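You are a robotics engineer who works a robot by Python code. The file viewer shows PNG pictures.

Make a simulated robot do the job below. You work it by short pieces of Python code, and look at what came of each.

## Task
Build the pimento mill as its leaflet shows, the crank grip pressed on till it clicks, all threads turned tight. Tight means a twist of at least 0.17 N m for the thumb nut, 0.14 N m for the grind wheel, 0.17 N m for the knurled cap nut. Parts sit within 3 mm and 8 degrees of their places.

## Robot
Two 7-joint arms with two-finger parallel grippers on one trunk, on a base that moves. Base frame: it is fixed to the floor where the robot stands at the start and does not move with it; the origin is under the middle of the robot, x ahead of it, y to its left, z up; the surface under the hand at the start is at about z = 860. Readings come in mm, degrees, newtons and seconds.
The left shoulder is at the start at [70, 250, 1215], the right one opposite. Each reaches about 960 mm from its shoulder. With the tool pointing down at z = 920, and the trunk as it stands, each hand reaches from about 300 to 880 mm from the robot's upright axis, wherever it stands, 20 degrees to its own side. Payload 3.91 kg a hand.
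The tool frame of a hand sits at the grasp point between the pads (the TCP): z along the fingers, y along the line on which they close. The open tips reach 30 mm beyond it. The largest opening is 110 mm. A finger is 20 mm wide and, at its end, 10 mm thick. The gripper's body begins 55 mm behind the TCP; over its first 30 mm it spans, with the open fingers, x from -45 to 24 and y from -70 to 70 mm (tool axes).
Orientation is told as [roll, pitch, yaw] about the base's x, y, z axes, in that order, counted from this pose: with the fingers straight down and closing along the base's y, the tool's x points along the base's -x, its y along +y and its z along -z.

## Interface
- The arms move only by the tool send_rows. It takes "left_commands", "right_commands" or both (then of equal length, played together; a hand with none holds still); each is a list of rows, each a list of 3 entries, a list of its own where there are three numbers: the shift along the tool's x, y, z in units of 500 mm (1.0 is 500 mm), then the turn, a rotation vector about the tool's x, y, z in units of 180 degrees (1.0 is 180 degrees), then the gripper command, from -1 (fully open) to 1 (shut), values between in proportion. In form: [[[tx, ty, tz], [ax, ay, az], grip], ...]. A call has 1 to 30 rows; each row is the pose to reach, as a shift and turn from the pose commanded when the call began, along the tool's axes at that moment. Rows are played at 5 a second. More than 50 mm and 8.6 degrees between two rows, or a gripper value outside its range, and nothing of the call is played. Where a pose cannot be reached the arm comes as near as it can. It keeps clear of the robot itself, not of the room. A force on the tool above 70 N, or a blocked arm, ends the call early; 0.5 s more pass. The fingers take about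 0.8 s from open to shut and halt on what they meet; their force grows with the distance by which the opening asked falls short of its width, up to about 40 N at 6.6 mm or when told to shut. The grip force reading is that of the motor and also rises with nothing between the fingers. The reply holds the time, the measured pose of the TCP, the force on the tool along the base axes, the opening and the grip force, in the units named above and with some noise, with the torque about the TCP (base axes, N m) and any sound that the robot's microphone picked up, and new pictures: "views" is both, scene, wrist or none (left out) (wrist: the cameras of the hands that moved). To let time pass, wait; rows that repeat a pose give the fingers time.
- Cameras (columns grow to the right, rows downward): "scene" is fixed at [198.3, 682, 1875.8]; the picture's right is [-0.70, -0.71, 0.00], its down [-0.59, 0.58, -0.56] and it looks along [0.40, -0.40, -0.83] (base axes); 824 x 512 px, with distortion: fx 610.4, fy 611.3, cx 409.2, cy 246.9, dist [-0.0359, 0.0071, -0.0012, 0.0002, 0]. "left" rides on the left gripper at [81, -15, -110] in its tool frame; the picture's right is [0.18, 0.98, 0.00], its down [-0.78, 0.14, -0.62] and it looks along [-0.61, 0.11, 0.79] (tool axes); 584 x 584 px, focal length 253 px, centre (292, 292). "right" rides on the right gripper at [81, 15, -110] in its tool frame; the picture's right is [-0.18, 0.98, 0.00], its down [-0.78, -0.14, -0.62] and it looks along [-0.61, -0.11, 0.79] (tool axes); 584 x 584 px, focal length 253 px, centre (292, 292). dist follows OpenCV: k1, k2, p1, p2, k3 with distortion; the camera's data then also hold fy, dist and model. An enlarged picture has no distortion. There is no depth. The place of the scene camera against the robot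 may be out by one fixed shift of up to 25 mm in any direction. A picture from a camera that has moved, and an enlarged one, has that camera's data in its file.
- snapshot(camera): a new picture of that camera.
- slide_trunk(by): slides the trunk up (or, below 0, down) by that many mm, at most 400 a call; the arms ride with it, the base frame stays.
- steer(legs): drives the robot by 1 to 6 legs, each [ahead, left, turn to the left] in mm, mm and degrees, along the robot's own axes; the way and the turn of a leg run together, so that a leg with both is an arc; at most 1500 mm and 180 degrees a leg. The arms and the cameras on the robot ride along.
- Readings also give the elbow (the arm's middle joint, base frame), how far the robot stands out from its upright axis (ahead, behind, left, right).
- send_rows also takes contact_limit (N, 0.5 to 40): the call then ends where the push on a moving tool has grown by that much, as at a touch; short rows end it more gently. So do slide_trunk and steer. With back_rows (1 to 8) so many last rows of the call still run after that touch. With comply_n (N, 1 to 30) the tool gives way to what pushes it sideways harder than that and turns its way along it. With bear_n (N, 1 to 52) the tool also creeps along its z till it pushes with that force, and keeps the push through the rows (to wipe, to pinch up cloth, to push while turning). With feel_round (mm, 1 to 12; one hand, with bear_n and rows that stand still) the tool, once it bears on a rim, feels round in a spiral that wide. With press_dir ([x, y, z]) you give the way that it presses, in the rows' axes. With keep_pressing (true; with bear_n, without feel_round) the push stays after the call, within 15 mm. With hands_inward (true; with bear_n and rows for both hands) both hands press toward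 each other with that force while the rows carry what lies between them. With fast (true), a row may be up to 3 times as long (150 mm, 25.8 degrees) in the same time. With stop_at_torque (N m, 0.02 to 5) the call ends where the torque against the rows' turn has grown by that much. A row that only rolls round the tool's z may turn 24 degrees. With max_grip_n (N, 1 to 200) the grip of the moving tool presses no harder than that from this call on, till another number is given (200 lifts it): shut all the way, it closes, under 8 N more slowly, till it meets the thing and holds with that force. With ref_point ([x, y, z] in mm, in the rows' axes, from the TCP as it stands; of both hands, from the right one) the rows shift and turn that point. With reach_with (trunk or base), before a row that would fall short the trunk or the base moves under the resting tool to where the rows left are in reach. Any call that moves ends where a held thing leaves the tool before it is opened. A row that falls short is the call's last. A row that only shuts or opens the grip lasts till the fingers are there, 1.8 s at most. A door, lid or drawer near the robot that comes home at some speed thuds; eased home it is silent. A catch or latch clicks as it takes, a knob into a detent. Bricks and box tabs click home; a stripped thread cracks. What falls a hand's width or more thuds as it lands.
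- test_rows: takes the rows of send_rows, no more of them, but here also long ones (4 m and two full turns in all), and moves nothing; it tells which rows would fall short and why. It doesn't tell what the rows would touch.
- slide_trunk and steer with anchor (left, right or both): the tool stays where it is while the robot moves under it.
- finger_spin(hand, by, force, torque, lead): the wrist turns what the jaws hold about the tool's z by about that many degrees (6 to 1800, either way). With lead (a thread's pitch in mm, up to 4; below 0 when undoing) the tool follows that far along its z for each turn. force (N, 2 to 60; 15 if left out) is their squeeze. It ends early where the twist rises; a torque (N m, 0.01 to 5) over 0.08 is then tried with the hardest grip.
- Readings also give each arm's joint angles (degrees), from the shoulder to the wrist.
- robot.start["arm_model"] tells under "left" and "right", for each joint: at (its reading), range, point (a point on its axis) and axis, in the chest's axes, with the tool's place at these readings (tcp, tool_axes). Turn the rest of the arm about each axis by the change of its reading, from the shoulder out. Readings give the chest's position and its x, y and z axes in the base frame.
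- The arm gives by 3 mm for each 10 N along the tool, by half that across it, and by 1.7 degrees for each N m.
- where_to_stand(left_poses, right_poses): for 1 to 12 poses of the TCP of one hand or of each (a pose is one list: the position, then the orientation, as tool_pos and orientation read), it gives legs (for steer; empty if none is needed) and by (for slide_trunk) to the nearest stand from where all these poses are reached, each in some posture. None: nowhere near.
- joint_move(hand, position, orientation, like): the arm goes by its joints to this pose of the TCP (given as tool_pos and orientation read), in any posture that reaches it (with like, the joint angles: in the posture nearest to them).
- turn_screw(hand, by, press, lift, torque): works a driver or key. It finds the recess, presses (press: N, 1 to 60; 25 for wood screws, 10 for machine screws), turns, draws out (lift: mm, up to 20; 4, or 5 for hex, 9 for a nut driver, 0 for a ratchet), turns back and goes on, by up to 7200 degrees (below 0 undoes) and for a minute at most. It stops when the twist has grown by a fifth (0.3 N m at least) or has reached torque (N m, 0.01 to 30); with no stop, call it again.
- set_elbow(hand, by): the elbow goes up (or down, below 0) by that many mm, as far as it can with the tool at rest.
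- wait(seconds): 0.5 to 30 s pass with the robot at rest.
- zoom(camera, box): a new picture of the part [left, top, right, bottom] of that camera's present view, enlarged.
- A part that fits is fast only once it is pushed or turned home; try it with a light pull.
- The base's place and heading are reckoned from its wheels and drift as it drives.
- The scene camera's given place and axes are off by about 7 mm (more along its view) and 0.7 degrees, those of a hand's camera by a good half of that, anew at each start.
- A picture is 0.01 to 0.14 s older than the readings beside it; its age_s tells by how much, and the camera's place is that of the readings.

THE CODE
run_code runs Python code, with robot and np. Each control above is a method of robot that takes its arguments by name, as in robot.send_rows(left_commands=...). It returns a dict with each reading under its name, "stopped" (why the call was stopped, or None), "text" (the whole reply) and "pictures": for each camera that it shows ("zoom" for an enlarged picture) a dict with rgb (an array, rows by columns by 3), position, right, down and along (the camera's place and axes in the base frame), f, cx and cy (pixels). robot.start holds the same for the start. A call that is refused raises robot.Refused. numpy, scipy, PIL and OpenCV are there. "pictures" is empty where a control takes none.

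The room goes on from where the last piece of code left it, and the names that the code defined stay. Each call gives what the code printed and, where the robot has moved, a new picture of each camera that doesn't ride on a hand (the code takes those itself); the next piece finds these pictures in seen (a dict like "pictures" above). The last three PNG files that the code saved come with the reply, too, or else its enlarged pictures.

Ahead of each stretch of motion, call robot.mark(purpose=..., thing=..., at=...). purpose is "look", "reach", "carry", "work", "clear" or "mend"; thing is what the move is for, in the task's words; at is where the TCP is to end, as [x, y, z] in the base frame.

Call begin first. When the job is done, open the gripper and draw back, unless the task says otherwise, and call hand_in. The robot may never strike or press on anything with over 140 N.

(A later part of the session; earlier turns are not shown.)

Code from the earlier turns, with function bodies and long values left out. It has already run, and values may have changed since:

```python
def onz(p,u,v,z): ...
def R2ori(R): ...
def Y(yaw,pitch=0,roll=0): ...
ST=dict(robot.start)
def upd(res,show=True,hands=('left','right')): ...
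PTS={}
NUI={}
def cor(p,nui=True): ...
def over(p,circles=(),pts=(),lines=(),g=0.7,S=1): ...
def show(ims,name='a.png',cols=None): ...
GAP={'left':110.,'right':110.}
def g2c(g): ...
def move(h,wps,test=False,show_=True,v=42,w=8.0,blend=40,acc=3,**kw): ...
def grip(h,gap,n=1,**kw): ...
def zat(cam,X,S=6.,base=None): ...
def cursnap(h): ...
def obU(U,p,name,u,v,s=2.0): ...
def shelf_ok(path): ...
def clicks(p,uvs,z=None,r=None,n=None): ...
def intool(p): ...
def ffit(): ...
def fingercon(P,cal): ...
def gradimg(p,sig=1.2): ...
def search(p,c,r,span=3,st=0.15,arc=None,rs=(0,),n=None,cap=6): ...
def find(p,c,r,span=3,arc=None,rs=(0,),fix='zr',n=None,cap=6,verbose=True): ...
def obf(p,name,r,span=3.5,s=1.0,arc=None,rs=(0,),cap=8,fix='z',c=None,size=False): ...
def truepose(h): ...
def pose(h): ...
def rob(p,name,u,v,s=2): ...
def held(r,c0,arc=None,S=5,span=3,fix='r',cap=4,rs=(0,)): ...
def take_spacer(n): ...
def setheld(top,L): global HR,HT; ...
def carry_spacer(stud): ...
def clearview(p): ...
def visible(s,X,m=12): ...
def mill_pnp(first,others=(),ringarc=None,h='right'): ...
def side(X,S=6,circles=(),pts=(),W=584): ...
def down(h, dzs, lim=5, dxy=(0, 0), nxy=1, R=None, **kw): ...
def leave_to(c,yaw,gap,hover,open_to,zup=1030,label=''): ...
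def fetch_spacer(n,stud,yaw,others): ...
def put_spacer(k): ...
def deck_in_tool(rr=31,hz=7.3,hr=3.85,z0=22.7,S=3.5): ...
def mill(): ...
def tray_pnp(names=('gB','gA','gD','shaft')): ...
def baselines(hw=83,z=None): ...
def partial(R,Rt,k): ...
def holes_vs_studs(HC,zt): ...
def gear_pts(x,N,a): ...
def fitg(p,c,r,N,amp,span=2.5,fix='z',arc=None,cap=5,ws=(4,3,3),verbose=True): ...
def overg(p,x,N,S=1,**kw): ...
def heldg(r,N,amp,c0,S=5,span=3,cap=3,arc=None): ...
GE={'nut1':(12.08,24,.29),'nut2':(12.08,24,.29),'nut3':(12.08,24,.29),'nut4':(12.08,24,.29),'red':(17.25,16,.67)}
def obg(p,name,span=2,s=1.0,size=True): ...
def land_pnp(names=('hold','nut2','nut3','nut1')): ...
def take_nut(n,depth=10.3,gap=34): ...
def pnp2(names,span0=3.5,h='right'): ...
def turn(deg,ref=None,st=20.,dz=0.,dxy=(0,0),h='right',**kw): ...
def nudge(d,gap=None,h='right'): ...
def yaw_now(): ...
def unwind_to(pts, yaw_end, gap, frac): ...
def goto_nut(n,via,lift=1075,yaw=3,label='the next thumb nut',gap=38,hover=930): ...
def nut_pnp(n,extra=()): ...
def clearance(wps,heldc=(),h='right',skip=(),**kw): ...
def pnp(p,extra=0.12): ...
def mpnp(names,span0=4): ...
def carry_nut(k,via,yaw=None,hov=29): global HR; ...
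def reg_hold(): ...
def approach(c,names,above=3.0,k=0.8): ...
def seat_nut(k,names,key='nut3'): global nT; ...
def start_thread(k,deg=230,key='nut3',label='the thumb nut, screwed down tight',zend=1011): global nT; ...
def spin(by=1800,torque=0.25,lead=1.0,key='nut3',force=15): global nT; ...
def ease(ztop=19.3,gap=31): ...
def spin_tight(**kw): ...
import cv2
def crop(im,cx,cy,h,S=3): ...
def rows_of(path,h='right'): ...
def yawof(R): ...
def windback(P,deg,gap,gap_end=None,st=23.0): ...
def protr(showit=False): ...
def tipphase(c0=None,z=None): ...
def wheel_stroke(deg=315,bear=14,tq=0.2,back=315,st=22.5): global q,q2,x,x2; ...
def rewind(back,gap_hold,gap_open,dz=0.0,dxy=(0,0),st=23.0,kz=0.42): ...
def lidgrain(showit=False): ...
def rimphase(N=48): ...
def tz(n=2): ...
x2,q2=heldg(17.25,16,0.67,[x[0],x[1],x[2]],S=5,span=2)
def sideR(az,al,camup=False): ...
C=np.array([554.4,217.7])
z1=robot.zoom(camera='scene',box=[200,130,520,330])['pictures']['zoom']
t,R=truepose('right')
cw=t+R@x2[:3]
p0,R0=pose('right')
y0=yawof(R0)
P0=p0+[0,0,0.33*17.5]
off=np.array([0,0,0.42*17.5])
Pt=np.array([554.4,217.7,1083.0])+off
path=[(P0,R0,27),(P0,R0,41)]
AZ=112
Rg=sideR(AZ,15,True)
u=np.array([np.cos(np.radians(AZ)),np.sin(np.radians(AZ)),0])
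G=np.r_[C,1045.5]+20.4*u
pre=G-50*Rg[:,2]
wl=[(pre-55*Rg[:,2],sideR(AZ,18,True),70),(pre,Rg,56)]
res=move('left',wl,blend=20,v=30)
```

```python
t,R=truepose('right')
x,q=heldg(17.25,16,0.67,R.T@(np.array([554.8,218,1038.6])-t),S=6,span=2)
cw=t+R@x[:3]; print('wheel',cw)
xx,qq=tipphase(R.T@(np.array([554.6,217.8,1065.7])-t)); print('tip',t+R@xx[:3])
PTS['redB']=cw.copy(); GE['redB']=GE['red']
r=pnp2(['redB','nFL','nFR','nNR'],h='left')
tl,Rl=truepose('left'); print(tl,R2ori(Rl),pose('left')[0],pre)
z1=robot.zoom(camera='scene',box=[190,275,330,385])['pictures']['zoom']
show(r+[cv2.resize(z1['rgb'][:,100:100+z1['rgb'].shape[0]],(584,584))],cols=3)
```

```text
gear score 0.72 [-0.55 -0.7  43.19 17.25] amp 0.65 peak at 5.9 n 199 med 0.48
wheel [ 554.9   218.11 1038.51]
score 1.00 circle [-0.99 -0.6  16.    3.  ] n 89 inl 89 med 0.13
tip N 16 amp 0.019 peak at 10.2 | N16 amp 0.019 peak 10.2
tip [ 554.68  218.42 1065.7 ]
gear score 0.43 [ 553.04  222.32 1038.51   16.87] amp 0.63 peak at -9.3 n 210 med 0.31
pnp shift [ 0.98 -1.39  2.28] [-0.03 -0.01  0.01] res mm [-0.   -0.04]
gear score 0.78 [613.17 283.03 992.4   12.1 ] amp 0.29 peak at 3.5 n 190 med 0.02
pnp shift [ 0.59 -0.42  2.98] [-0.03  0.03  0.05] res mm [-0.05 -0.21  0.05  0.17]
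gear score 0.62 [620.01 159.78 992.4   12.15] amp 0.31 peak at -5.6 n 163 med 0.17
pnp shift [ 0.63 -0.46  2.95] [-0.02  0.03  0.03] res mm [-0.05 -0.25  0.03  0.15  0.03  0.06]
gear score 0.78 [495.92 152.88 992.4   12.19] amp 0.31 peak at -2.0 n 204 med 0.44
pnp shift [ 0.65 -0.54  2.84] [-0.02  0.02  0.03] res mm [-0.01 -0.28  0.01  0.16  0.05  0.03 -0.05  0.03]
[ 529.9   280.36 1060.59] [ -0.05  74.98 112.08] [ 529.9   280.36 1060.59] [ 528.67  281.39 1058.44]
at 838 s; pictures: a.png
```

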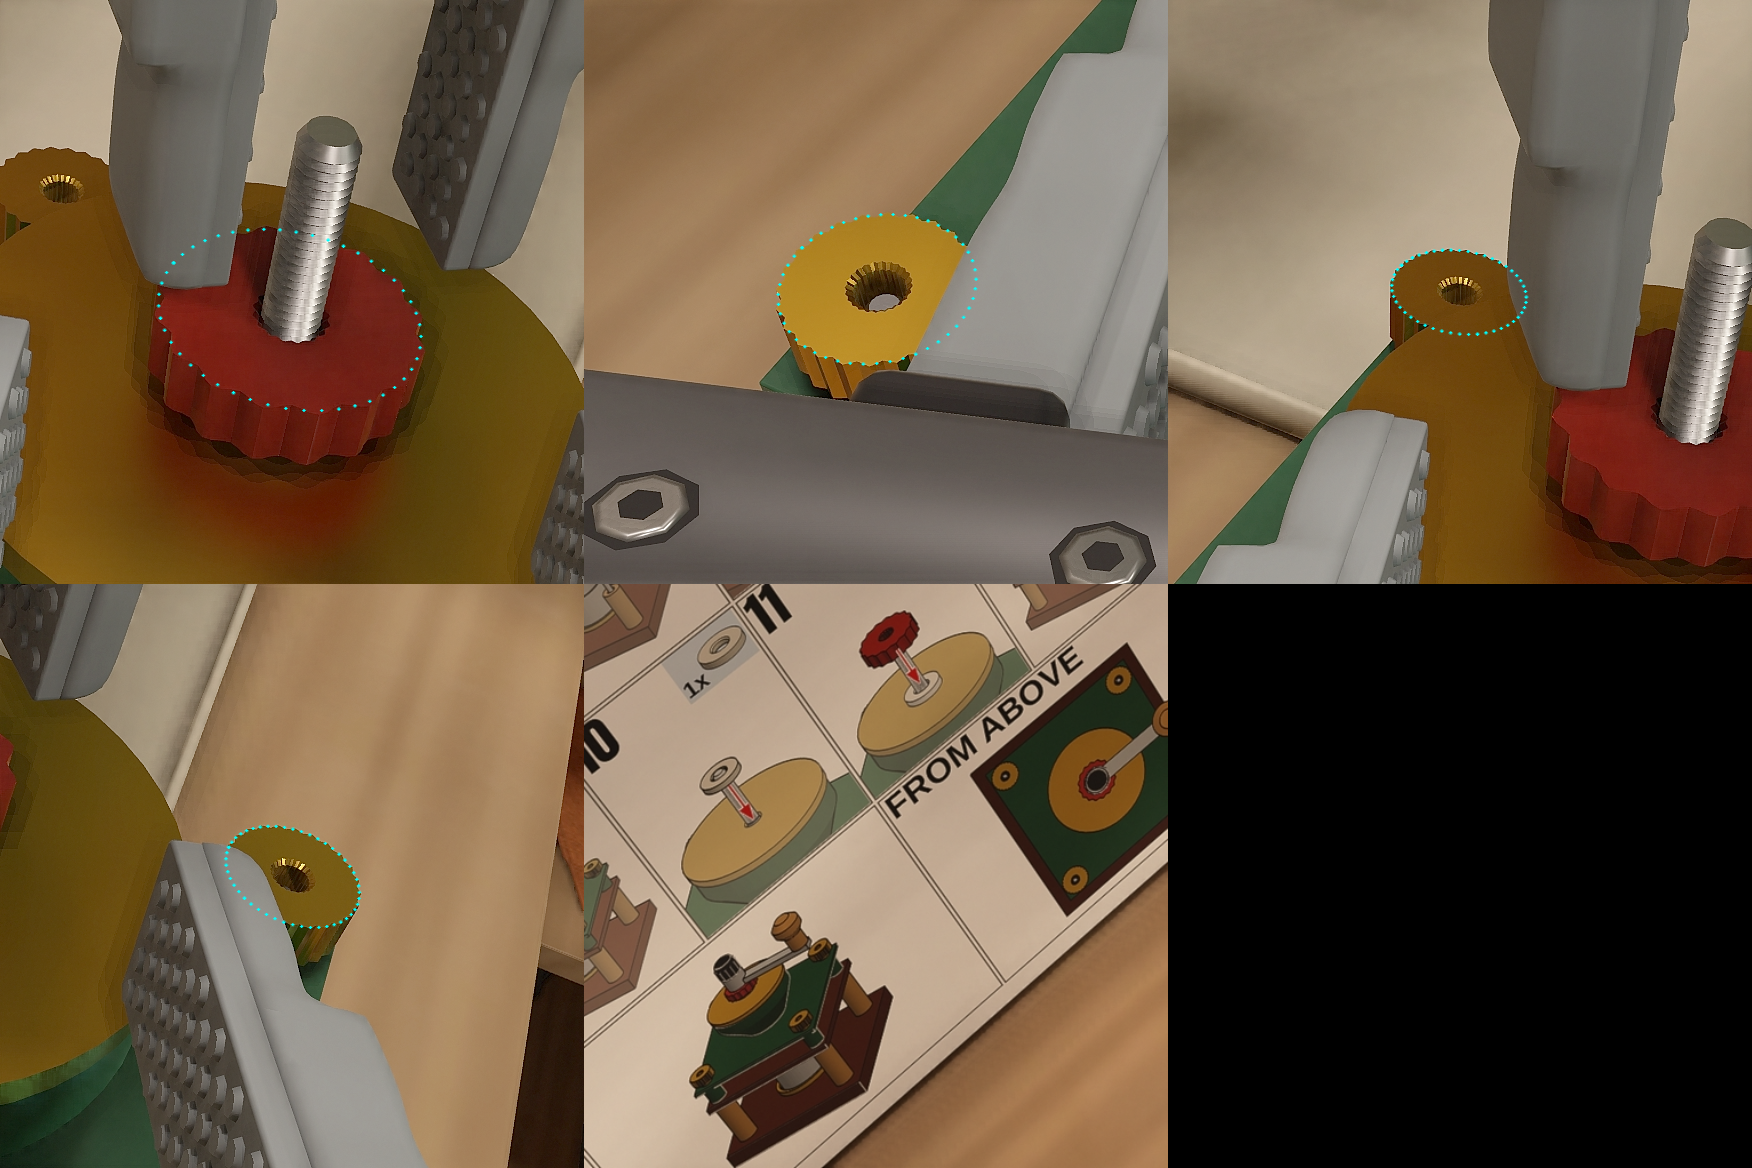

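```python
robot.mark(purpose='reach',thing='the top of the shaft, to hold it while the grind wheel is tightened',at=[554.7,218.3,1083.0])
res=nudge([xx[0],xx[1],-1.0],gap=16)
res=grip('right',0)
C=np.array([554.7,218.1]); G=np.r_[C,1045.5]+20.4*u
robot.mark(purpose='reach',thing='the red grind wheel, from the side',at=[float(v) for v in G])
res=move('left',[(G,Rg,48)],v=12,acc=5,blend=0,contact_limit=5)
mpnp(['nFL','nFR','nNR'])
print(truepose('right')[0])
r=pnp2(['nFL','nFR','nNR'],h='left')
tl,Rl=truepose('left'); print(tl,R2ori(Rl),G)
zl=zat('left',PTS['redB'],S=3); zr=zat('right',PTS['redB'],S=3.5)
show([cursnap('left'),over(cor(zl),[np.r_[PTS['redB'],17.9]]),over(cor(zr),[np.r_[PTS['redB'],17.9]])])
```

```text
t 838.2 stopped: None
  right [554.0, 219.2, 1082.0] [0.0, -0.1, 131.6] F [0.2, -0.9, 0.1] T [0.0, 0.03, 0.02] gap 16.0 gf 0.2 elb [592.5, -146.9, 1208.3] q [ 86.  22. -79. 106. -91. 100. 149.]
  >> right joints allow a turn about the tool's z of: [20.0, -320.0]
t 838.8 stopped: None
  right [554.3, 219.7, 1082.1] [0.1, -0.1, 131.6] F [0.5, -0.3, -0.1] T [0.01, 0.02, 0.02] gap 7.2 gf 39.6 elb [594.0, -146.6, 1210.7] q [ 86.  22. -79. 105. -91. 100. 149.]
  >> right joints allow a turn about the tool's z of: [20.0, -320.0]
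t 841.7 stopped: None
  left [547.1, 236.9, 1044.0] [0.4, 75.2, 112.2] F [-0.5, -0.2, -1.1] T [0.01, 0.01, -0.02] gap 48.7 gf 0.1 elb [236.4, 684.4, 1135.3] q [ 71.  46. -89. 114. -50.  18. -61.]
  >> left joints allow a turn about the tool's z of: [130.0, -340.0]
gear score 1.00 [612.4  282.85 992.4   12.12] amp 0.30 peak at 3.4 n 239 med 0.02
pnp shift [0.38 0.87 0.21] [ 0.01 -0.   -0.05] res mm [-0.01  0.01]
gear score 1.00 [619.56 160.12 992.4   12.16] amp 0.31 peak at -5.7 n 239 med 0.07
pnp shift [0.66 0.62 0.5 ] [ 0.01 -0.    0.08] res mm [-0.    0.02 -0.   -0.01]
gear score 0.97 [495.97 153.01 992.4   12.15] amp 0.30 peak at -1.7 n 239 med 0.04
pnp shift [0.66 0.63 0.43] [ 0.01 -0.01  0.08] res mm [ 0.    0.04  0.01 -0.02 -0.02 -0.  ]
[ 554.71  219.09 1083.09]
gear score 0.21 [613.62 287.22 992.4   12.38] amp 0.27 peak at -0.7 n 86 med 1.43
pnp shift [-0.71 -3.2   0.09] [-0.02  0.01 -0.01] res mm [ 0.02 -0.02]
gear score 0.27 [616.6  157.21 992.4   12.09] amp 0.24 peak at -6.5 n 195 med 0.34
pnp shift [ 0.66 -3.97 -2.11] [-0.08 -0.    0.33] res mm [ 0.43  0.14 -2.36 -0.24]
gear score 0.72 [496.58 151.19 992.4   11.89] amp 0.30 peak at -1.5 n 176 med 0.06
pnp shift [ 0.75 -3.67 -2.61] [-0.04 -0.07  0.04] res mm [ 0.4   0.02 -2.8  -0.8   0.01  0.45]
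[ 546.99  232.66 1043.15] [  0.25  75.3  112.24] [ 547.06  237.01 1045.5 ]
at 842 s; pictures: scene, a.png
```

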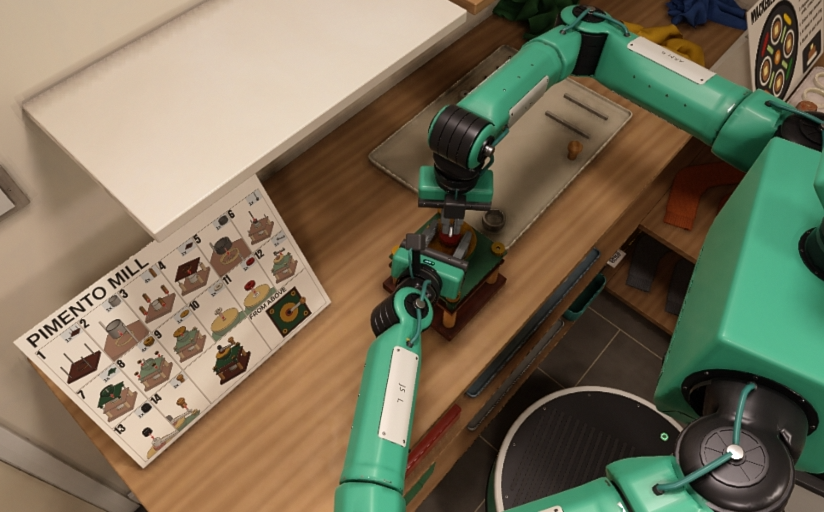

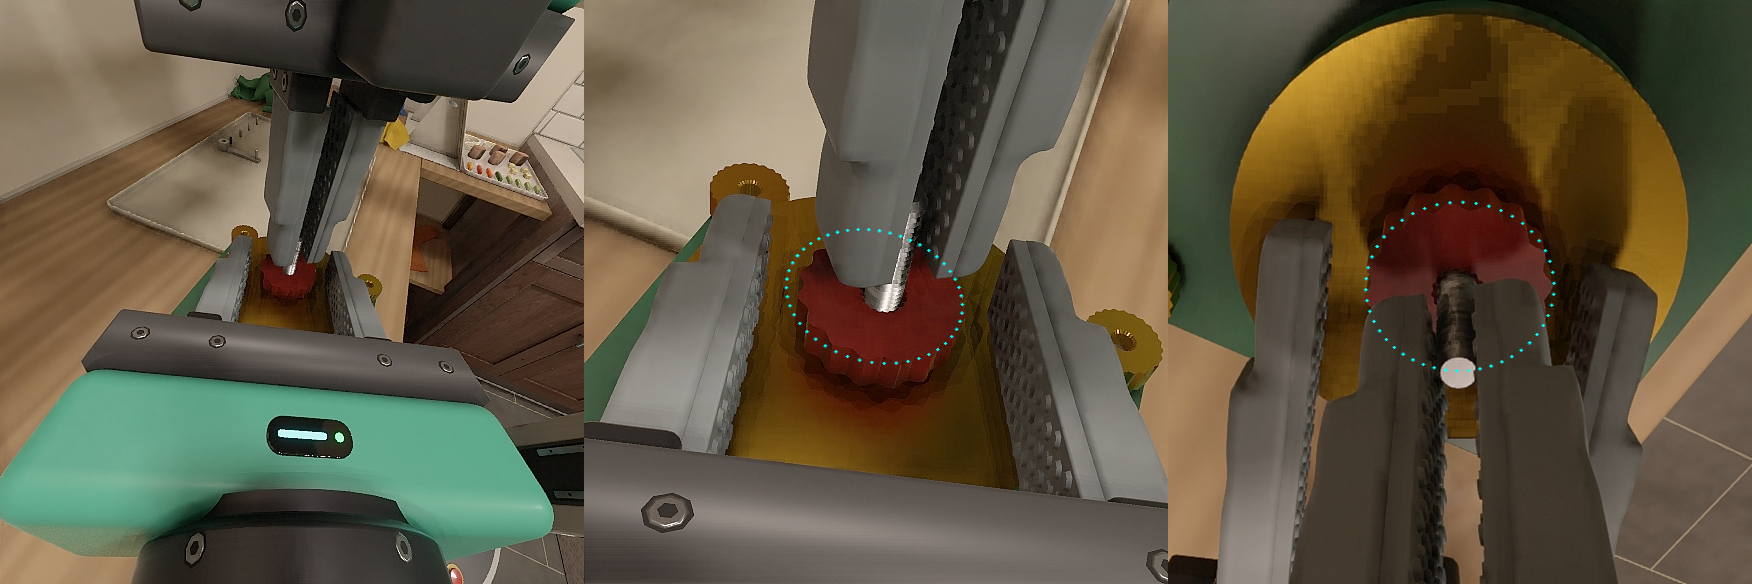

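```python
def inframe(pic,P,Rr):
    qq=dict(intool(pic))
    qq['position']=P+Rr@np.array(qq['position'])
    for k in ('right','down','along'): qq[k]=Rr@np.array(qq[k])
    return qq
Rl=Y(112.2,75.2,0.4)
print(R2ori(Rl))
zl=zat('left',PTS['redB']+[0,3,0],S=5)
ql=inframe(zl,G,Rl)
xw=fitg(ql,PTS['redB'],17.25,16,0.67,span=4,fix='r')
zn=zat('left',PTS['nNR'],S=6); qn=inframe(zn,G,Rl)
xn=fitg(qn,PTS['nNR'],12.12,24,0.29,span=4,fix='r')
print(xw[:3]-PTS['redB'],xn[:3]-PTS['nNR'])
print(type(NUI),list(NUI.items())[-2:] if isinstance(NUI,dict) else NUI)
show([overg(ql,xw,16),overg(qn,xn,24)])
```

```text
[  0.4  75.2 112.2]
gear score 0.51 [ 554.31  218.45 1036.83   17.25] amp 0.66 peak at -9.3 n 195 med 0.47
gear score 0.72 [495.13 153.   990.85  12.12] amp 0.31 peak at -1.9 n 176 med 0.01
[-0.59  0.33 -1.68] [-0.9  -0.04 -1.55]
<class 'dict'> [(('right', np.float64(597.2), np.float64(148.2), np.float64(1192.6), np.float64(-0.3235), np.float64(0.5244), np.float64(-0.7876)), array([-0.89,  0.42, -0.23, -0.01,  0.04, -0.07])), (('left', np.float64(528.1), np.float64(321.6), np.float64(1152.0), np.float64(0.1237), np.float64(-0.6052), np.float64(-0.7863)), array([ 0.38, -1.28,  4.37,  0.08, -0.06,  0.  ]))]
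at 842 s; pictures: a.png
```

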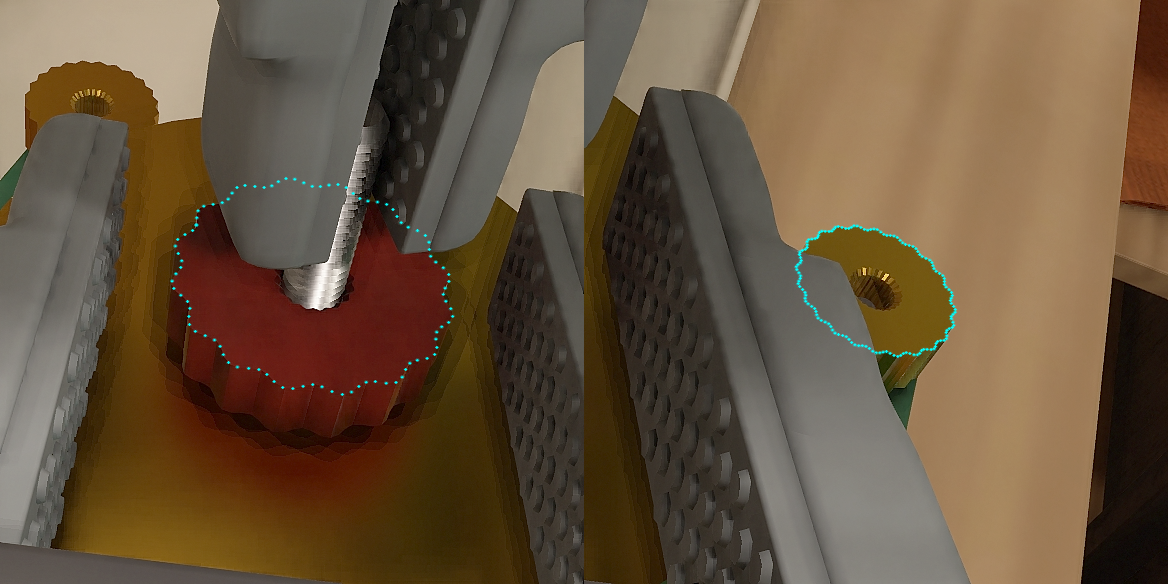

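```python
def lrel(d,gaps):
    Rl_=Y(112.2,75.2,0.4); v=Rl_.T@np.array(d,float)/500
    rows=[[[float(a) for a in v],[0,0,0],float(g2c(g))] for g in gaps]
    res=robot.send_rows(left_commands=rows); GAP['left']=gaps[-1]; upd(res); return res
robot.mark(purpose='work',thing='the red grind wheel, turned tight against the held shaft',at=[554.7,218.3,1083.0])
res=lrel([-0.3,0,-1.2],[40,26])
def wheelL():
    zl=zat('left',PTS['redB']+[0,3,0],S=5); ql=inframe(zl,G,Rl)
    return fitg(ql,PTS['redB']+[0,0,-0.5],17.25,16,0.67,span=2.5,fix='r'),ql
xw,ql=wheelL()
xx,qq=tipphase([0,0,17.4])
res=turn(-14,ref=[xx[0],xx[1],25.0],stop_at_torque=0.26,st=1.5)
print(res['left_ft_torque'],res['left_ft_force']); tz(1)
xx2,qq2=tipphase([0,0,17.4])
xw2,ql2=wheelL()
show([overg(ql2,xw2,16),over(qq2,[xx2])])
```

```text
t 842.4 stopped: None
  left [546.6, 236.5, 1044.0] [-1.3, 75.2, 110.8] F [0.7, 0.5, 3.4] T [-0.02, -0.01, 0.06] gap 34.7 gf 36.4 elb [235.7, 685.7, 1140.4] q [ 71.  46. -89. 114. -50.  17. -61.]
  right [554.0, 219.5, 1082.1] [0.1, -0.1, 131.6] F [-0.7, 0.4, -0.5] T [0.03, -0.04, 0.02] gap 7.2 gf 40.0 elb [596.9, -144.0, 1210.7] q [ 86.  22. -80. 106. -91.  99. 149.]
  >> left joints allow a turn about the tool's z of: [130.0, -340.0]
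gear score 0.46 [ 554.4   218.86 1036.94   17.25] amp 0.65 peak at -9.0 n 193 med 0.96
score 0.99 circle [ 0.43 -0.03 17.4   3.02] n 88 inl 81 med 0.13
tip N 10 amp 0.025 peak at -4.4 | N16 amp 0.021 peak -9.8
t 844.7 stopped: None
  right [552.6, 218.0, 1079.6] [-0.2, -0.2, 145.3] F [1.8, 1.7, -0.2] T [0.02, -0.06, -0.1] gap 7.1 gf 39.6 elb [595.4, -149.5, 1213.8] q [ 86.  22. -80. 106. -92.  99. 135.]
  >> right joints allow a turn about the tool's z of: [40.0, -300.0]
[0.0, -0.11, 0.08] [-1.2, -0.8, 3.2]
Tz [-0.1, -0.06] F [1.68, 1.68, 0.27]
score 0.95 circle [-0.43 -0.02 17.4   3.01] n 89 inl 84 med 0.13
tip N 16 amp 0.025 peak at -0.4 | N16 amp 0.025 peak -0.4
gear score 0.49 [ 554.45  218.81 1036.9    17.25] amp 0.66 peak at -9.1 n 196 med 0.68
at 845 s; pictures: scene, a.png
```

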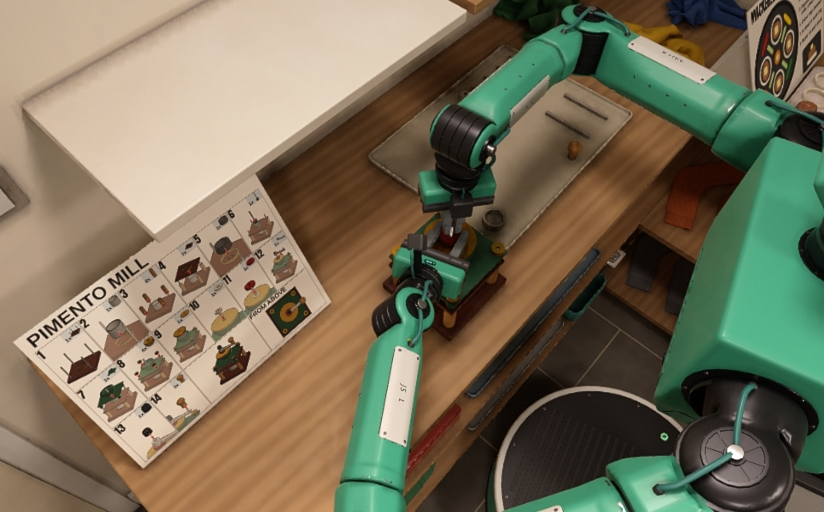

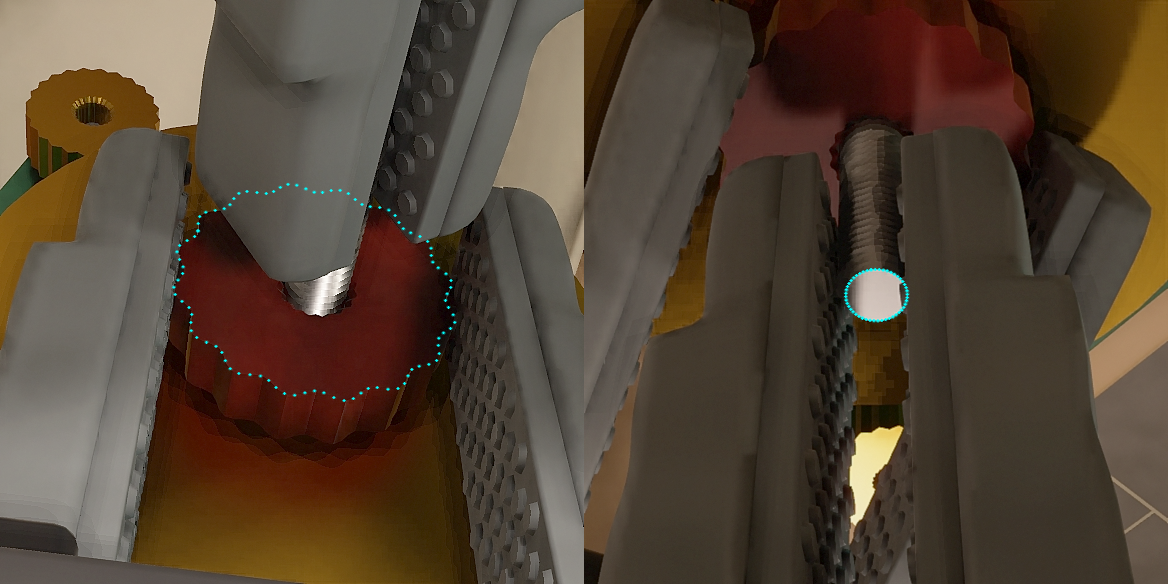

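```python
res=lrel([0,0,0.5],[46,46])
p0,R0=pose('right')
res=grip('right',15)
mpnp(['nFL','nFR','nNR'])
t,R=truepose('right')
xx,qq=tipphase(R.T@(np.array([554.6,218,1065.7])-t)); tip=t+R@xx[:3]; print('tip',tip,t)
x,q=heldg(17.25,16,0.67,R.T@(np.array([554.8,218,1038.6])-t),S=6,span=2)
Pt=np.array([tip[0],tip[1],1065.7+30+3.0]); y0=yawof(R); Ru=Y(y0,0,0)
path=[(t*0.6+Pt*0.4,Ru,15),(Pt,Ru,15),(Pt,Ru,0)]
robot.mark(purpose='work',thing='the shaft, pressed into its seat so that it cannot turn with the grind wheel',at=[float(tip[0]),float(tip[1]),1095.7])
res=robot.send_rows(right_commands=rows_of(path)); GAP['right']=0; upd(res,hands=('right',))
mpnp(['nFL','nFR','nNR'])
t,R=truepose('right'); print('fingertips',t+R@np.array([0,0,30.]),tip)
show([zat('left',tip,S=5),zat('right',tip,S=5)])
```

```text
t 845.9 stopped: None
  left [545.2, 235.7, 1043.5] [-0.3, 75.1, 111.7] F [-0.4, -0.5, 0.2] T [-0.02, -0.02, 0.02] gap 45.7 gf 0.0 elb [235.7, 685.7, 1140.4] q [ 71.  46. -89. 115. -50.  17. -61.]
  right [552.3, 217.8, 1079.6] [-0.1, -0.2, 145.5] F [0.6, 0.8, 0.5] T [0.04, -0.05, 0.0] gap 7.1 gf 39.9 elb [595.4, -149.5, 1213.8] q [ 86.  22. -80. 106. -92.  99. 135.]
  >> left joints allow a turn about the tool's z of: [130.0, -340.0]
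t 846.5 stopped: None
  right [552.4, 217.9, 1079.8] [0.0, -0.3, 145.5] F [0.6, 0.1, -0.5] T [0.03, -0.02, -0.03] gap 14.9 gf 0.1 elb [595.4, -149.5, 1213.8] q [ 86.  22. -80. 106. -91.  99. 135.]
  >> right joints allow a turn about the tool's z of: [40.0, -300.0]
gear score 1.00 [611.37 284.39 992.4   12.15] amp 0.30 peak at 3.4 n 239 med 0.01
pnp shift [ 1.14 -0.43 -0.09] [-0.   -0.01 -0.18] res mm [-0.   -0.01]
gear score 1.00 [619.35 160.04 992.4   12.16] amp 0.30 peak at -5.9 n 239 med 0.04
pnp shift [ 1.64 -0.56  0.09] [-0.   -0.01  0.05] res mm [ 0.    0.   -0.   -0.01]
gear score 0.96 [495.85 152.99 992.4   12.17] amp 0.30 peak at -1.7 n 239 med 0.49
pnp shift [ 1.63 -0.55 -0.06] [ 0.01 -0.02  0.05] res mm [-0.01  0.05  0.04 -0.02 -0.04 -0.03]
score 1.00 circle [-0.39 -0.15 17.59  3.01] n 89 inl 89 med 0.13
tip N 16 amp 0.021 peak at 1.7 | N16 amp 0.021 peak 1.7
tip [ 554.09  217.97 1065.7 ] [ 554.4   217.57 1083.29]
gear score 0.59 [ 0.11 -0.06 44.71 17.25] amp 0.66 peak at -2.9 n 172 med 0.50
t 847.8 stopped: None
  right [553.0, 217.4, 1096.3] [0.0, 0.3, 145.6] F [-0.2, 0.0, -0.3] T [-0.02, -0.03, -0.04] gap 0.0 gf 30.9 elb [597.3, -146.7, 1229.7] q [ 89.  22. -80. 105. -89.  99. 135.]
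  >> right joints allow a turn about the tool's z of: [30.0, -300.0]
gear score 1.00 [611.36 284.06 992.4   12.17] amp 0.30 peak at 3.4 n 239 med 0.01
pnp shift [ 1.15 -0.15 -0.03] [-0.   -0.01 -0.18] res mm [-0.   -0.01]
gear score 0.99 [619.33 159.81 992.4   12.18] amp 0.30 peak at -5.9 n 239 med 0.02
pnp shift [ 1.67 -0.06 -0.17] [-0.   -0.01  0.06] res mm [ 0.01 -0.   -0.01 -0.  ]
gear score 0.97 [496.02 153.   992.4   12.15] amp 0.29 peak at -1.6 n 239 med 0.02
pnp shift [ 1.66 -0.05 -0.19] [-0.   -0.01  0.05] res mm [ 0.02  0.01 -0.01 -0.02 -0.02  0.01]
fingertips [ 554.28  217.75 1068.87] [ 554.09  217.97 1065.7 ]
at 848 s; pictures: scene, a.png
```

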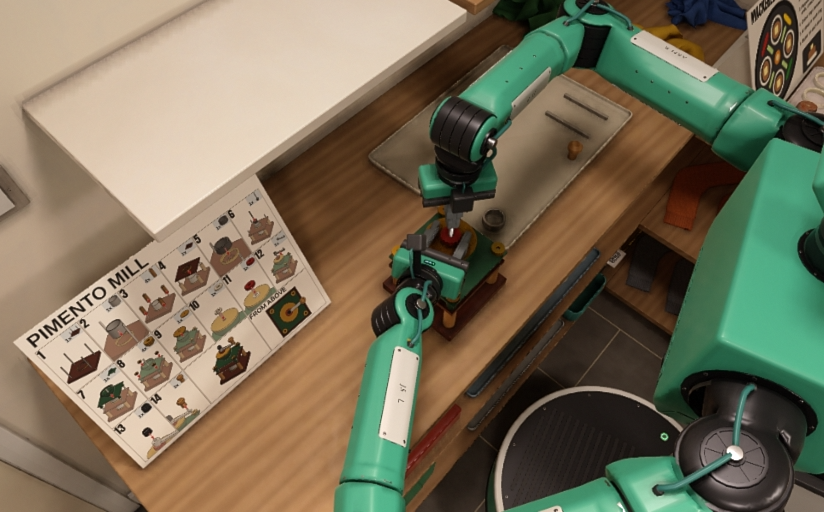

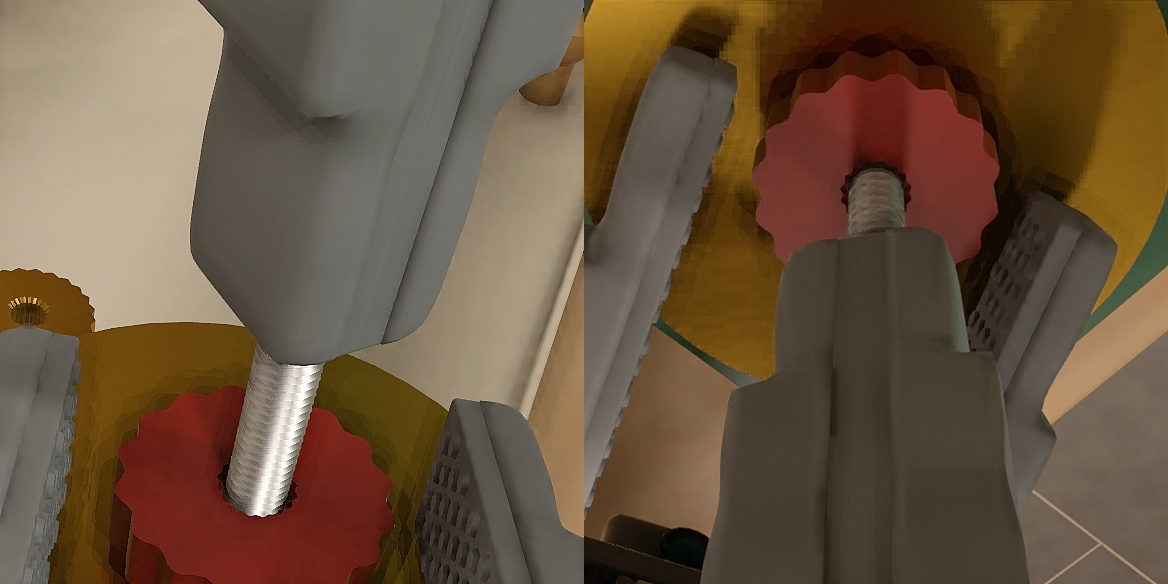

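```python
res=down('right',[(5,1.0)],lim=4)
rows=[[[0,0,0],[0,0,0],1.0]]*6
res=robot.send_rows(right_commands=rows,bear_n=50,keep_pressing=True); upd(res)
print(res['text'][-420:])
xw,ql=wheelL()
show([overg(ql,xw,16),zat('right',tip,S=4)])
```

```text
t 849.4 stopped: stopped in row 5 (right hand): the force on the tool changed by as much as was asked; the commanded pose now lies on the row's line, as far along as the tool got
  right [553.7, 218.2, 1092.8] [0.0, 0.3, 145.6] F [0.2, -0.3, 0.0] T [-0.03, 0.01, 0.01] gap 0.0 gf 30.8 elb [594.8, -147.1, 1224.9] q [ 88.  22. -80. 105. -89.  99. 135.]
  >> right joints allow a turn about the tool's z of: [30.0, -300.0]
  >> stopped in row 5 (right hand): the force on the tool changed by as much as was asked; the commanded pose now lies on the row's line, as far along as the tool got
t 850.9 stopped: None
  left [544.9, 235.1, 1044.0] [-0.7, 75.0, 111.3] F [-0.3, 0.0, 1.1] T [0.02, 0.0, -0.03] gap 45.7 gf 0.1 elb [239.1, 687.4, 1139.3] q [ 71.  45. -89. 114. -50.  18. -61.]
  right [553.4, 217.9, 1092.5] [-0.8, 0.5, 145.5] F [1.2, -1.8, 51.8] T [-0.14, -0.04, 0.03] gap 0.0 gf 30.9 elb [592.5, -146.9, 1227.5] q [ 88.  22. -80. 105. -90.  99. 135.]
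  >> right joints allow a turn about the tool's z of: [40.0, -300.0]
ght_joint angles: [88.2, 21.8, -80.5, 105.3, -90.2, 98.8, 134.7]
right_elbow: [592.5, -146.9, 1227.5]
right joints allow a turn about the tool's z of: [40.0, -300.0]
trunk travel left (down, up): [-669.0, 271.0]
robot x, y, heading: [56.1, 89.3, 17.0]
stands out: [572.0, 290.0, 590.0, 448.0]
chest position: [56.6, 86.2, 1234.6]
chest axes: [[0.9565, 0.2919, -0.0003], [-0.2919, 0.9565, -0.0003], [0.0002, 0.0004, 1.0]]
gear score 0.79 [ 555.5   218.95 1037.31   17.25] amp 0.65 peak at -9.1 n 239 med 0.47
at 851 s; pictures: scene, a.png
```

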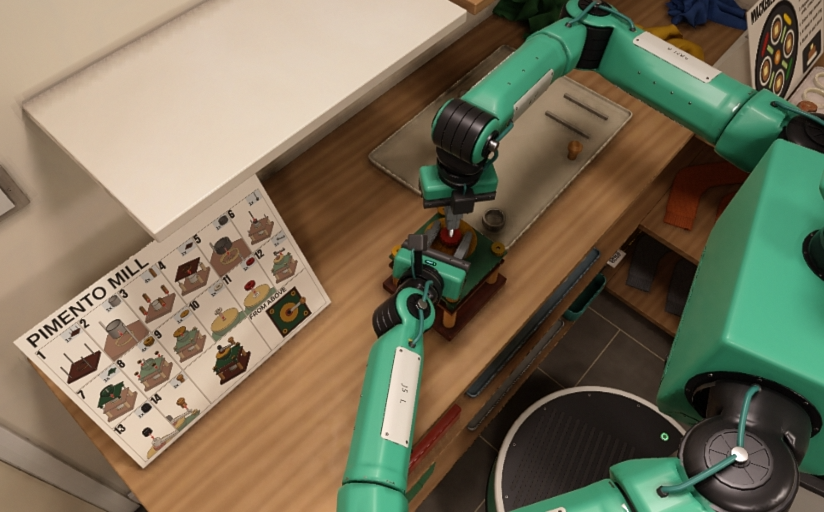

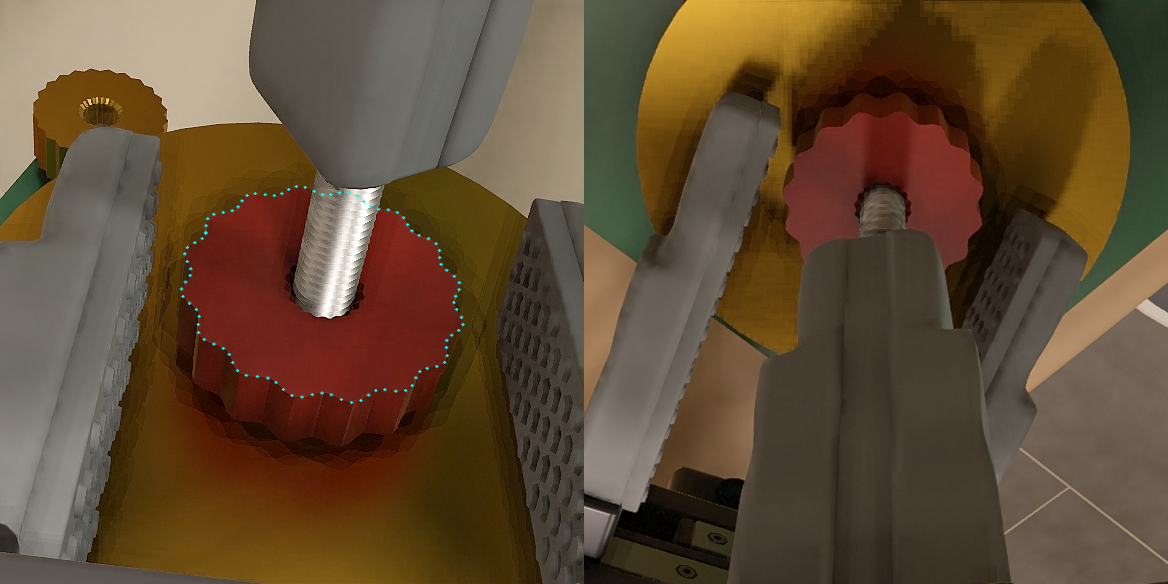

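```python
robot.mark(purpose='work',thing='the red grind wheel, turned tight against the held shaft',at=[553.0,238.0,1046.0])
res=lrel([0.9,0.4,-0.2],[40,26])
xw,ql=wheelL()
REF=Rl.T@(xw[:3]-[0,0,4]-G); AX=Rl.T@np.array([0,0,-1.0]); print(REF,AX)
def taxis(res):
    Rr=Y(res['left_orientation'][2],res['left_orientation'][1],res['left_orientation'][0])
    r_=-Rr@REF; F=np.array(res.get('left_mean force') or res['left_ft_force'])
    return res['left_ft_torque'][2]+(r_[0]*F[1]-r_[1]*F[0])/1000
def swing(deg,st=1.5,tq=0.4,nw=2):
    n=int(np.ceil(abs(deg)/st))
    rows=[[[0,0,0],[float(a) for a in AX*deg*(i+1)/n/180],float(g2c(GAP['left']))] for i in range(n)]
    res=robot.send_rows(left_commands=rows,ref_point=[float(a) for a in REF],stop_at_torque=tq); upd(res)
    v=[taxis(res)]; vr=[res['right_ft_torque'][2]]
    for i in range(nw):
        r_=robot.wait(seconds=0.5); v.append(taxis(r_)); vr.append(r_['right_ft_torque'][2])
    print('twist about shaft',np.round(v,3),'right Tz',vr)
    return res
print('before',taxis(res))
res=swing(12,nw=1)
xw,ql=wheelL()
show([overg(ql,xw,16),zat('right',tip,S=4)])
```

```text
t 851.5 stopped: None
  left [546.5, 235.0, 1043.1] [-0.6, 75.1, 111.6] F [1.9, -0.4, 0.6] T [-0.03, 0.03, 0.04] gap 34.8 gf 35.7 elb [236.2, 684.5, 1138.5] q [ 71.  45. -89. 114. -50.  18. -61.]
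  right [553.4, 218.0, 1092.5] [-0.7, 0.5, 145.6] F [1.4, -2.9, 50.3] T [-0.14, 0.02, -0.01] gap 0.0 gf 31.3 elb [592.5, -146.9, 1227.5] q [ 88.  22. -80. 105. -90.  99. 135.]
  >> left joints allow a turn about the tool's z of: [130.0, -340.0]
gear score 0.72 [ 554.51  218.62 1036.73   17.25] amp 0.65 peak at -9.2 n 239 med 0.49
[-7.28 -0.1  22.45] [-0.97 -0.    0.26]
before 0.008270342512310652
t 854.1 stopped: stopped in row 8 (left hand): the torque grew by the amount asked; the commanded pose is now the measured one
  left [549.1, 237.1, 1045.5] [-0.4, 75.0, 101.4] F [0.0, 1.5, 0.0] T [0.0, -0.02, -0.04] gap 34.8 gf 36.4 elb [243.5, 672.5, 1112.1] q [ 66.  43. -81. 108. -44.  33. -70.]
  right [553.2, 218.1, 1092.5] [-0.5, 0.4, 145.3] F [1.0, -2.7, 49.5] T [-0.14, 0.01, -0.11] gap 0.0 gf 31.1 elb [592.5, -146.9, 1227.5] q [ 88.  22. -80. 105. -90.  99. 135.]
  >> left joints allow a turn about the tool's z of: [120.0, -320.0]
  >> stopped in row 8 (left hand): the torque grew by the amount asked; the commanded pose is now the measured one
twist about shaft [-0.05 -0.04] right Tz [-0.11, -0.11]
gear score 0.75 [ 554.48  218.65 1036.76   17.25] amp 0.65 peak at -9.2 n 239 med 0.50
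at 855 s; pictures: scene, a.png
```

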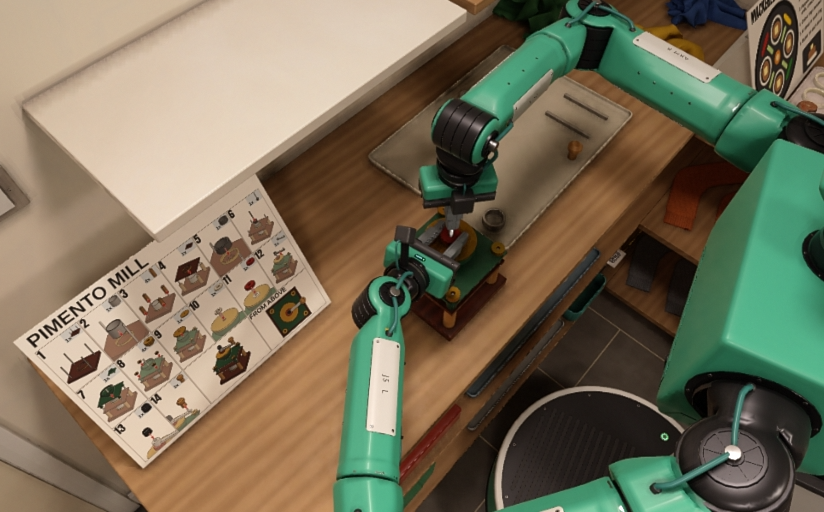

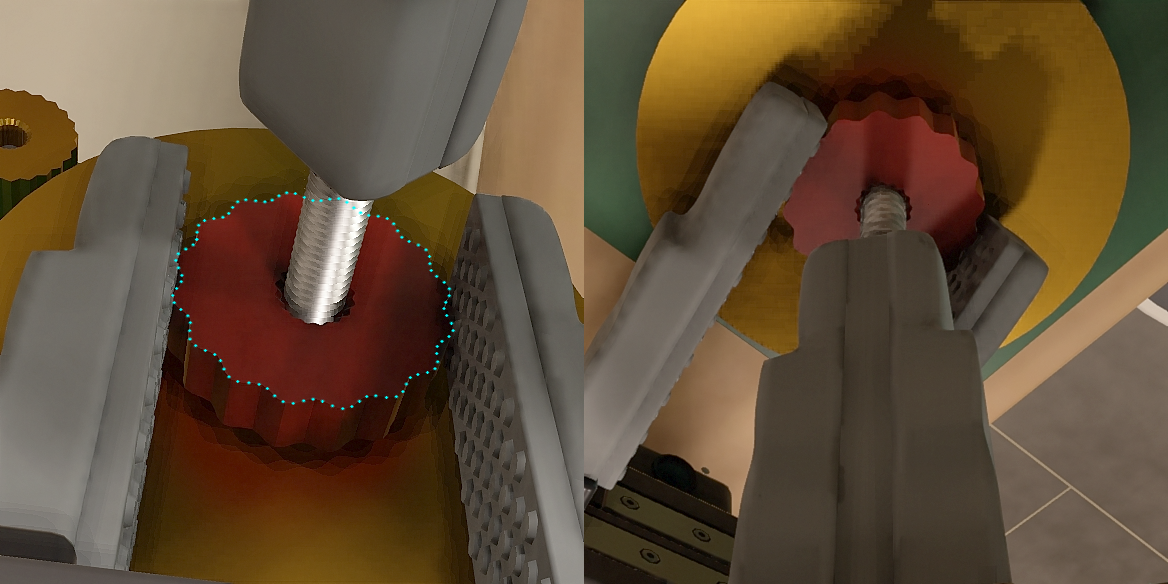

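```python
print([k for k in res if 'sound' in k or 'hear' in k], res['text'][-300:])
robot.mark(purpose='clear',thing='the shaft and the tightened grind wheel',at=[554.0,218.0,1112.0])
rows=[[[0,0,-d/500],[0,0,0],float(g2c(g))] for d,g in ((6,0),(13,0),(20,0),(27,20),(33,34))]
res=robot.send_rows(right_commands=rows); GAP['right']=34; upd(res)
mpnp(['nFL','nFR','nNR'])
t,R=truepose('right'); print(t,R2ori(R))
xx,qq=tipphase(R.T@(np.array([554.3,218,1065.7])-t)); tip=t+R@xx[:3]; print('tip',tip)
x,q=heldg(17.25,16,0.67,R.T@(np.array([554.5,218,1038.5])-t),S=6,span=2); print(t+R@x[:3])
show([overg(q,x,16),over(qq,[xx]),cursnap('left')])
```

```text
[] ing: [56.1, 89.3, 17.0]
stands out: [591.0, 290.0, 581.0, 447.0]
chest position: [56.7, 86.4, 1234.5]
chest axes: [[0.9564, 0.292, -0.0004], [-0.292, 0.9564, -0.0005], [0.0002, 0.0006, 1.0]]
stopped in row 8 (left hand): the torque grew by the amount asked; the commanded pose is now the measured one
t 856.6 stopped: None
  left [550.9, 236.7, 1045.6] [0.0, 75.2, 101.8] F [-0.7, -1.7, 0.2] T [-0.07, 0.01, -0.03] gap 34.8 gf 36.5 elb [243.2, 674.1, 1111.2] q [ 66.  43. -81. 108. -44.  33. -70.]
  right [552.5, 217.8, 1100.9] [-0.1, 0.3, 145.7] F [-0.3, 0.7, -0.2] T [-0.01, 0.0, -0.01] gap 34.0 gf 0.0 elb [595.3, -146.9, 1230.9] q [ 89.  22. -80. 106. -89. 100. 135.]
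  >> right joints allow a turn about the tool's z of: [40.0, -300.0]
gear score 0.99 [612.03 282.33 992.4   12.13] amp 0.30 peak at 3.2 n 239 med 0.02
pnp shift [0.66 1.36 0.26] [ 0.01 -0.   -0.1 ] res mm [-0.01  0.01]
gear score 1.00 [619.22 160.   992.4   12.17] amp 0.31 peak at -5.9 n 239 med 0.02
pnp shift [1.27 1.25 0.42] [ 0.01 -0.01  0.19] res mm [-0.    0.02 -0.01 -0.01]
gear score 0.98 [496.07 153.03 992.4   12.13] amp 0.30 peak at -1.7 n 239 med 0.01
pnp shift [1.27 1.26 0.45] [ 0.01 -0.    0.18] res mm [ 0.    0.01 -0.02 -0.01  0.    0.01]
[ 553.2   217.83 1104.76] [ -0.08   0.22 145.75]
score 1.00 circle [ 0.89 -1.77 39.06  3.01] n 89 inl 89 med 0.11
tip N 16 amp 0.018 peak at 2.8 | N16 amp 0.018 peak 2.8
tip [ 555.09  218.76 1065.7 ]
gear score 0.85 [ 1.35 -1.57 65.86 17.25] amp 0.66 peak at 7.4 n 226 med 0.49
[ 555.47  218.31 1038.91]
at 857 s; pictures: scene, a.png
```

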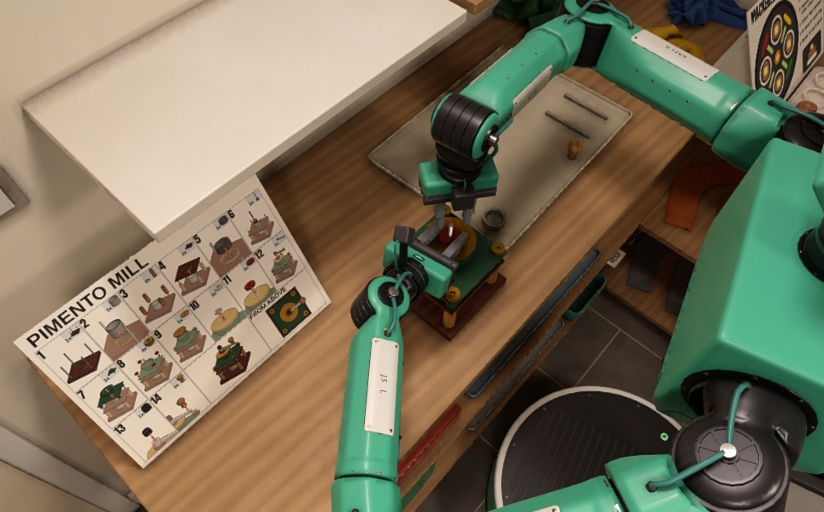

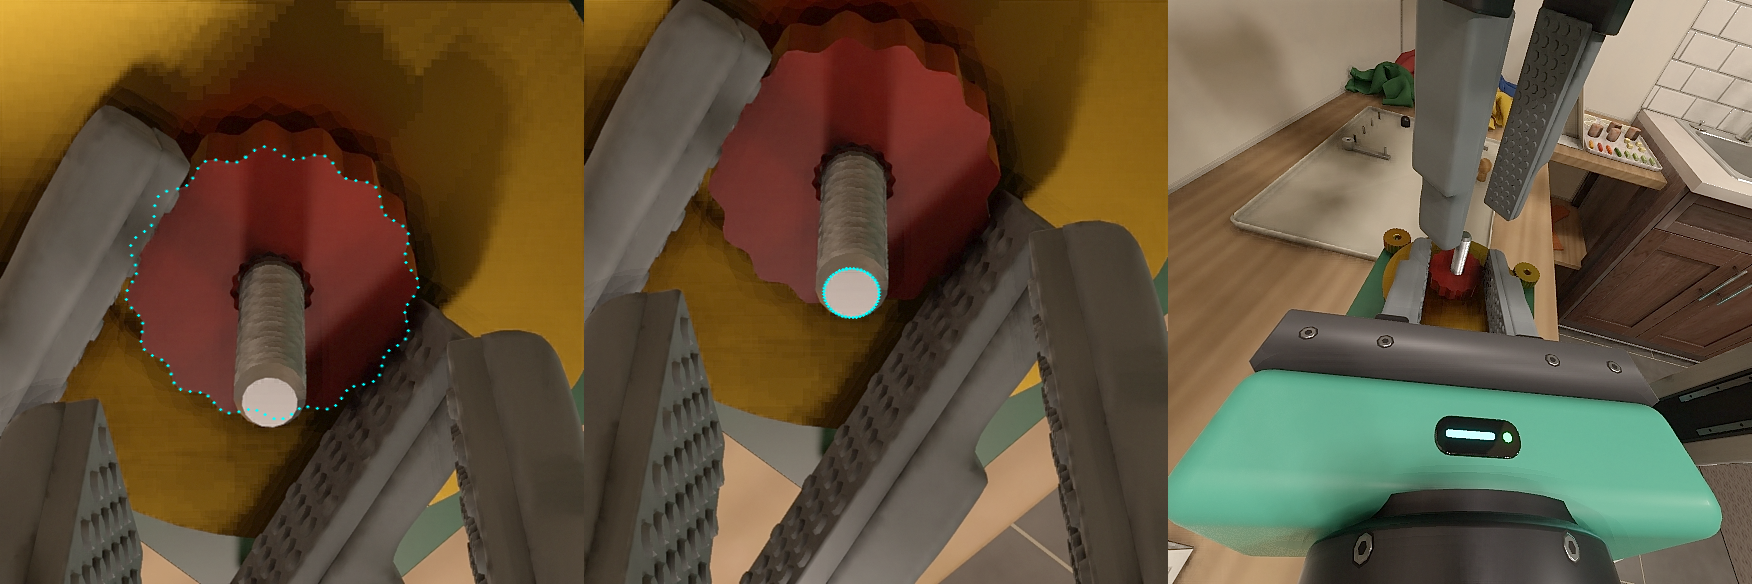

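```python
PTS['redB']=np.array([555.2,218.4,1038.6]); PTS['shaftB']=tip.copy()
pnp2(['redB','nNR','nFR'],h='left')
sl=cor(cursnap('left'))
print([np.round(onz(sl,a,b,860)) for a,b in ((2,189),(100,136),(165,100))])
print(truepose('left')[0],R2ori(truepose('left')[1]))
robot.mark(purpose='clear',thing='the tightened grind wheel',at=[538.0,296.0,1062.0])
rows=[[[0,0,-d/500],[0,0,0],float(g2c(g))] for d,g in ((0,48),(6,50),(22,50),(42,50),(57,46),(62,44))]
res=robot.send_rows(left_commands=rows); GAP['left']=44; upd(res)
t,R=truepose('right')
xx,qq=tipphase(R.T@(PTS['shaftB']-t)); tip=t+R@xx[:3]; print('tip',tip)
x,q=heldg(17.25,16,0.67,R.T@(PTS['redB']-t),S=6,span=2); print(t+R@x[:3])
show([overg(q,x,16),cursnap('left')])
```

```text
gear score 0.81 [ 553.23  220.32 1038.6    16.92] amp 0.63 peak at 3.2 n 239 med 0.47
pnp shift [ 1.84 -0.93  0.98] [-0.01 -0.01  0.01] res mm [-0.02 -0.02]
gear score 0.99 [496.25 152.68 992.4   12.07] amp 0.31 peak at -1.9 n 239 med 0.01
pnp shift [ 1.81 -0.59  1.32] [ 0.02 -0.02 -0.02] res mm [-0.03 -0.12  0.03  0.14]
gear score 0.99 [619.36 159.34 992.4   12.1 ] amp 0.30 peak at -5.8 n 239 med 0.03
pnp shift [1.75 0.09 2.02] [ 0.05 -0.01  0.06] res mm [ 0.12 -0.21 -0.    0.08 -0.22  0.17]
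[array([1034.,   70.,  860.]), array([1039., -153.,  860.]), array([1048., -418.,  860.])]
[ 551.08  237.93 1047.15] [ -0.41  75.24 101.46]
t 858.7 stopped: None
  left [539.3, 295.7, 1059.8] [-0.1, 75.2, 101.7] F [-0.4, 0.5, -0.7] T [0.0, 0.0, 0.03] gap 44.3 gf 0.0 elb [202.7, 700.7, 1120.1] q [ 65.  50. -76. 109. -40.  40. -73.]
  right [552.9, 217.8, 1100.9] [-0.1, 0.3, 145.7] F [0.0, 0.1, 0.3] T [-0.01, 0.0, 0.01] gap 34.0 gf 0.0 elb [595.3, -146.9, 1230.9] q [ 89.  22. -80. 106. -89. 100. 135.]
  >> left joints allow a turn about the tool's z of: [120.0, -310.0]
score 1.00 circle [ 0.68 -1.15 38.61  2.99] n 89 inl 89 med 0.15
tip N 16 amp 0.022 peak at 3.3 | N16 amp 0.022 peak 3.3
tip [ 553.89  217.19 1065.7 ]
gear score 0.95 [ 0.82 -1.1  66.   17.25] amp 0.64 peak at 7.4 n 232 med 0.06
[ 554.1   217.04 1038.31]
at 859 s; pictures: scene, a.png
```

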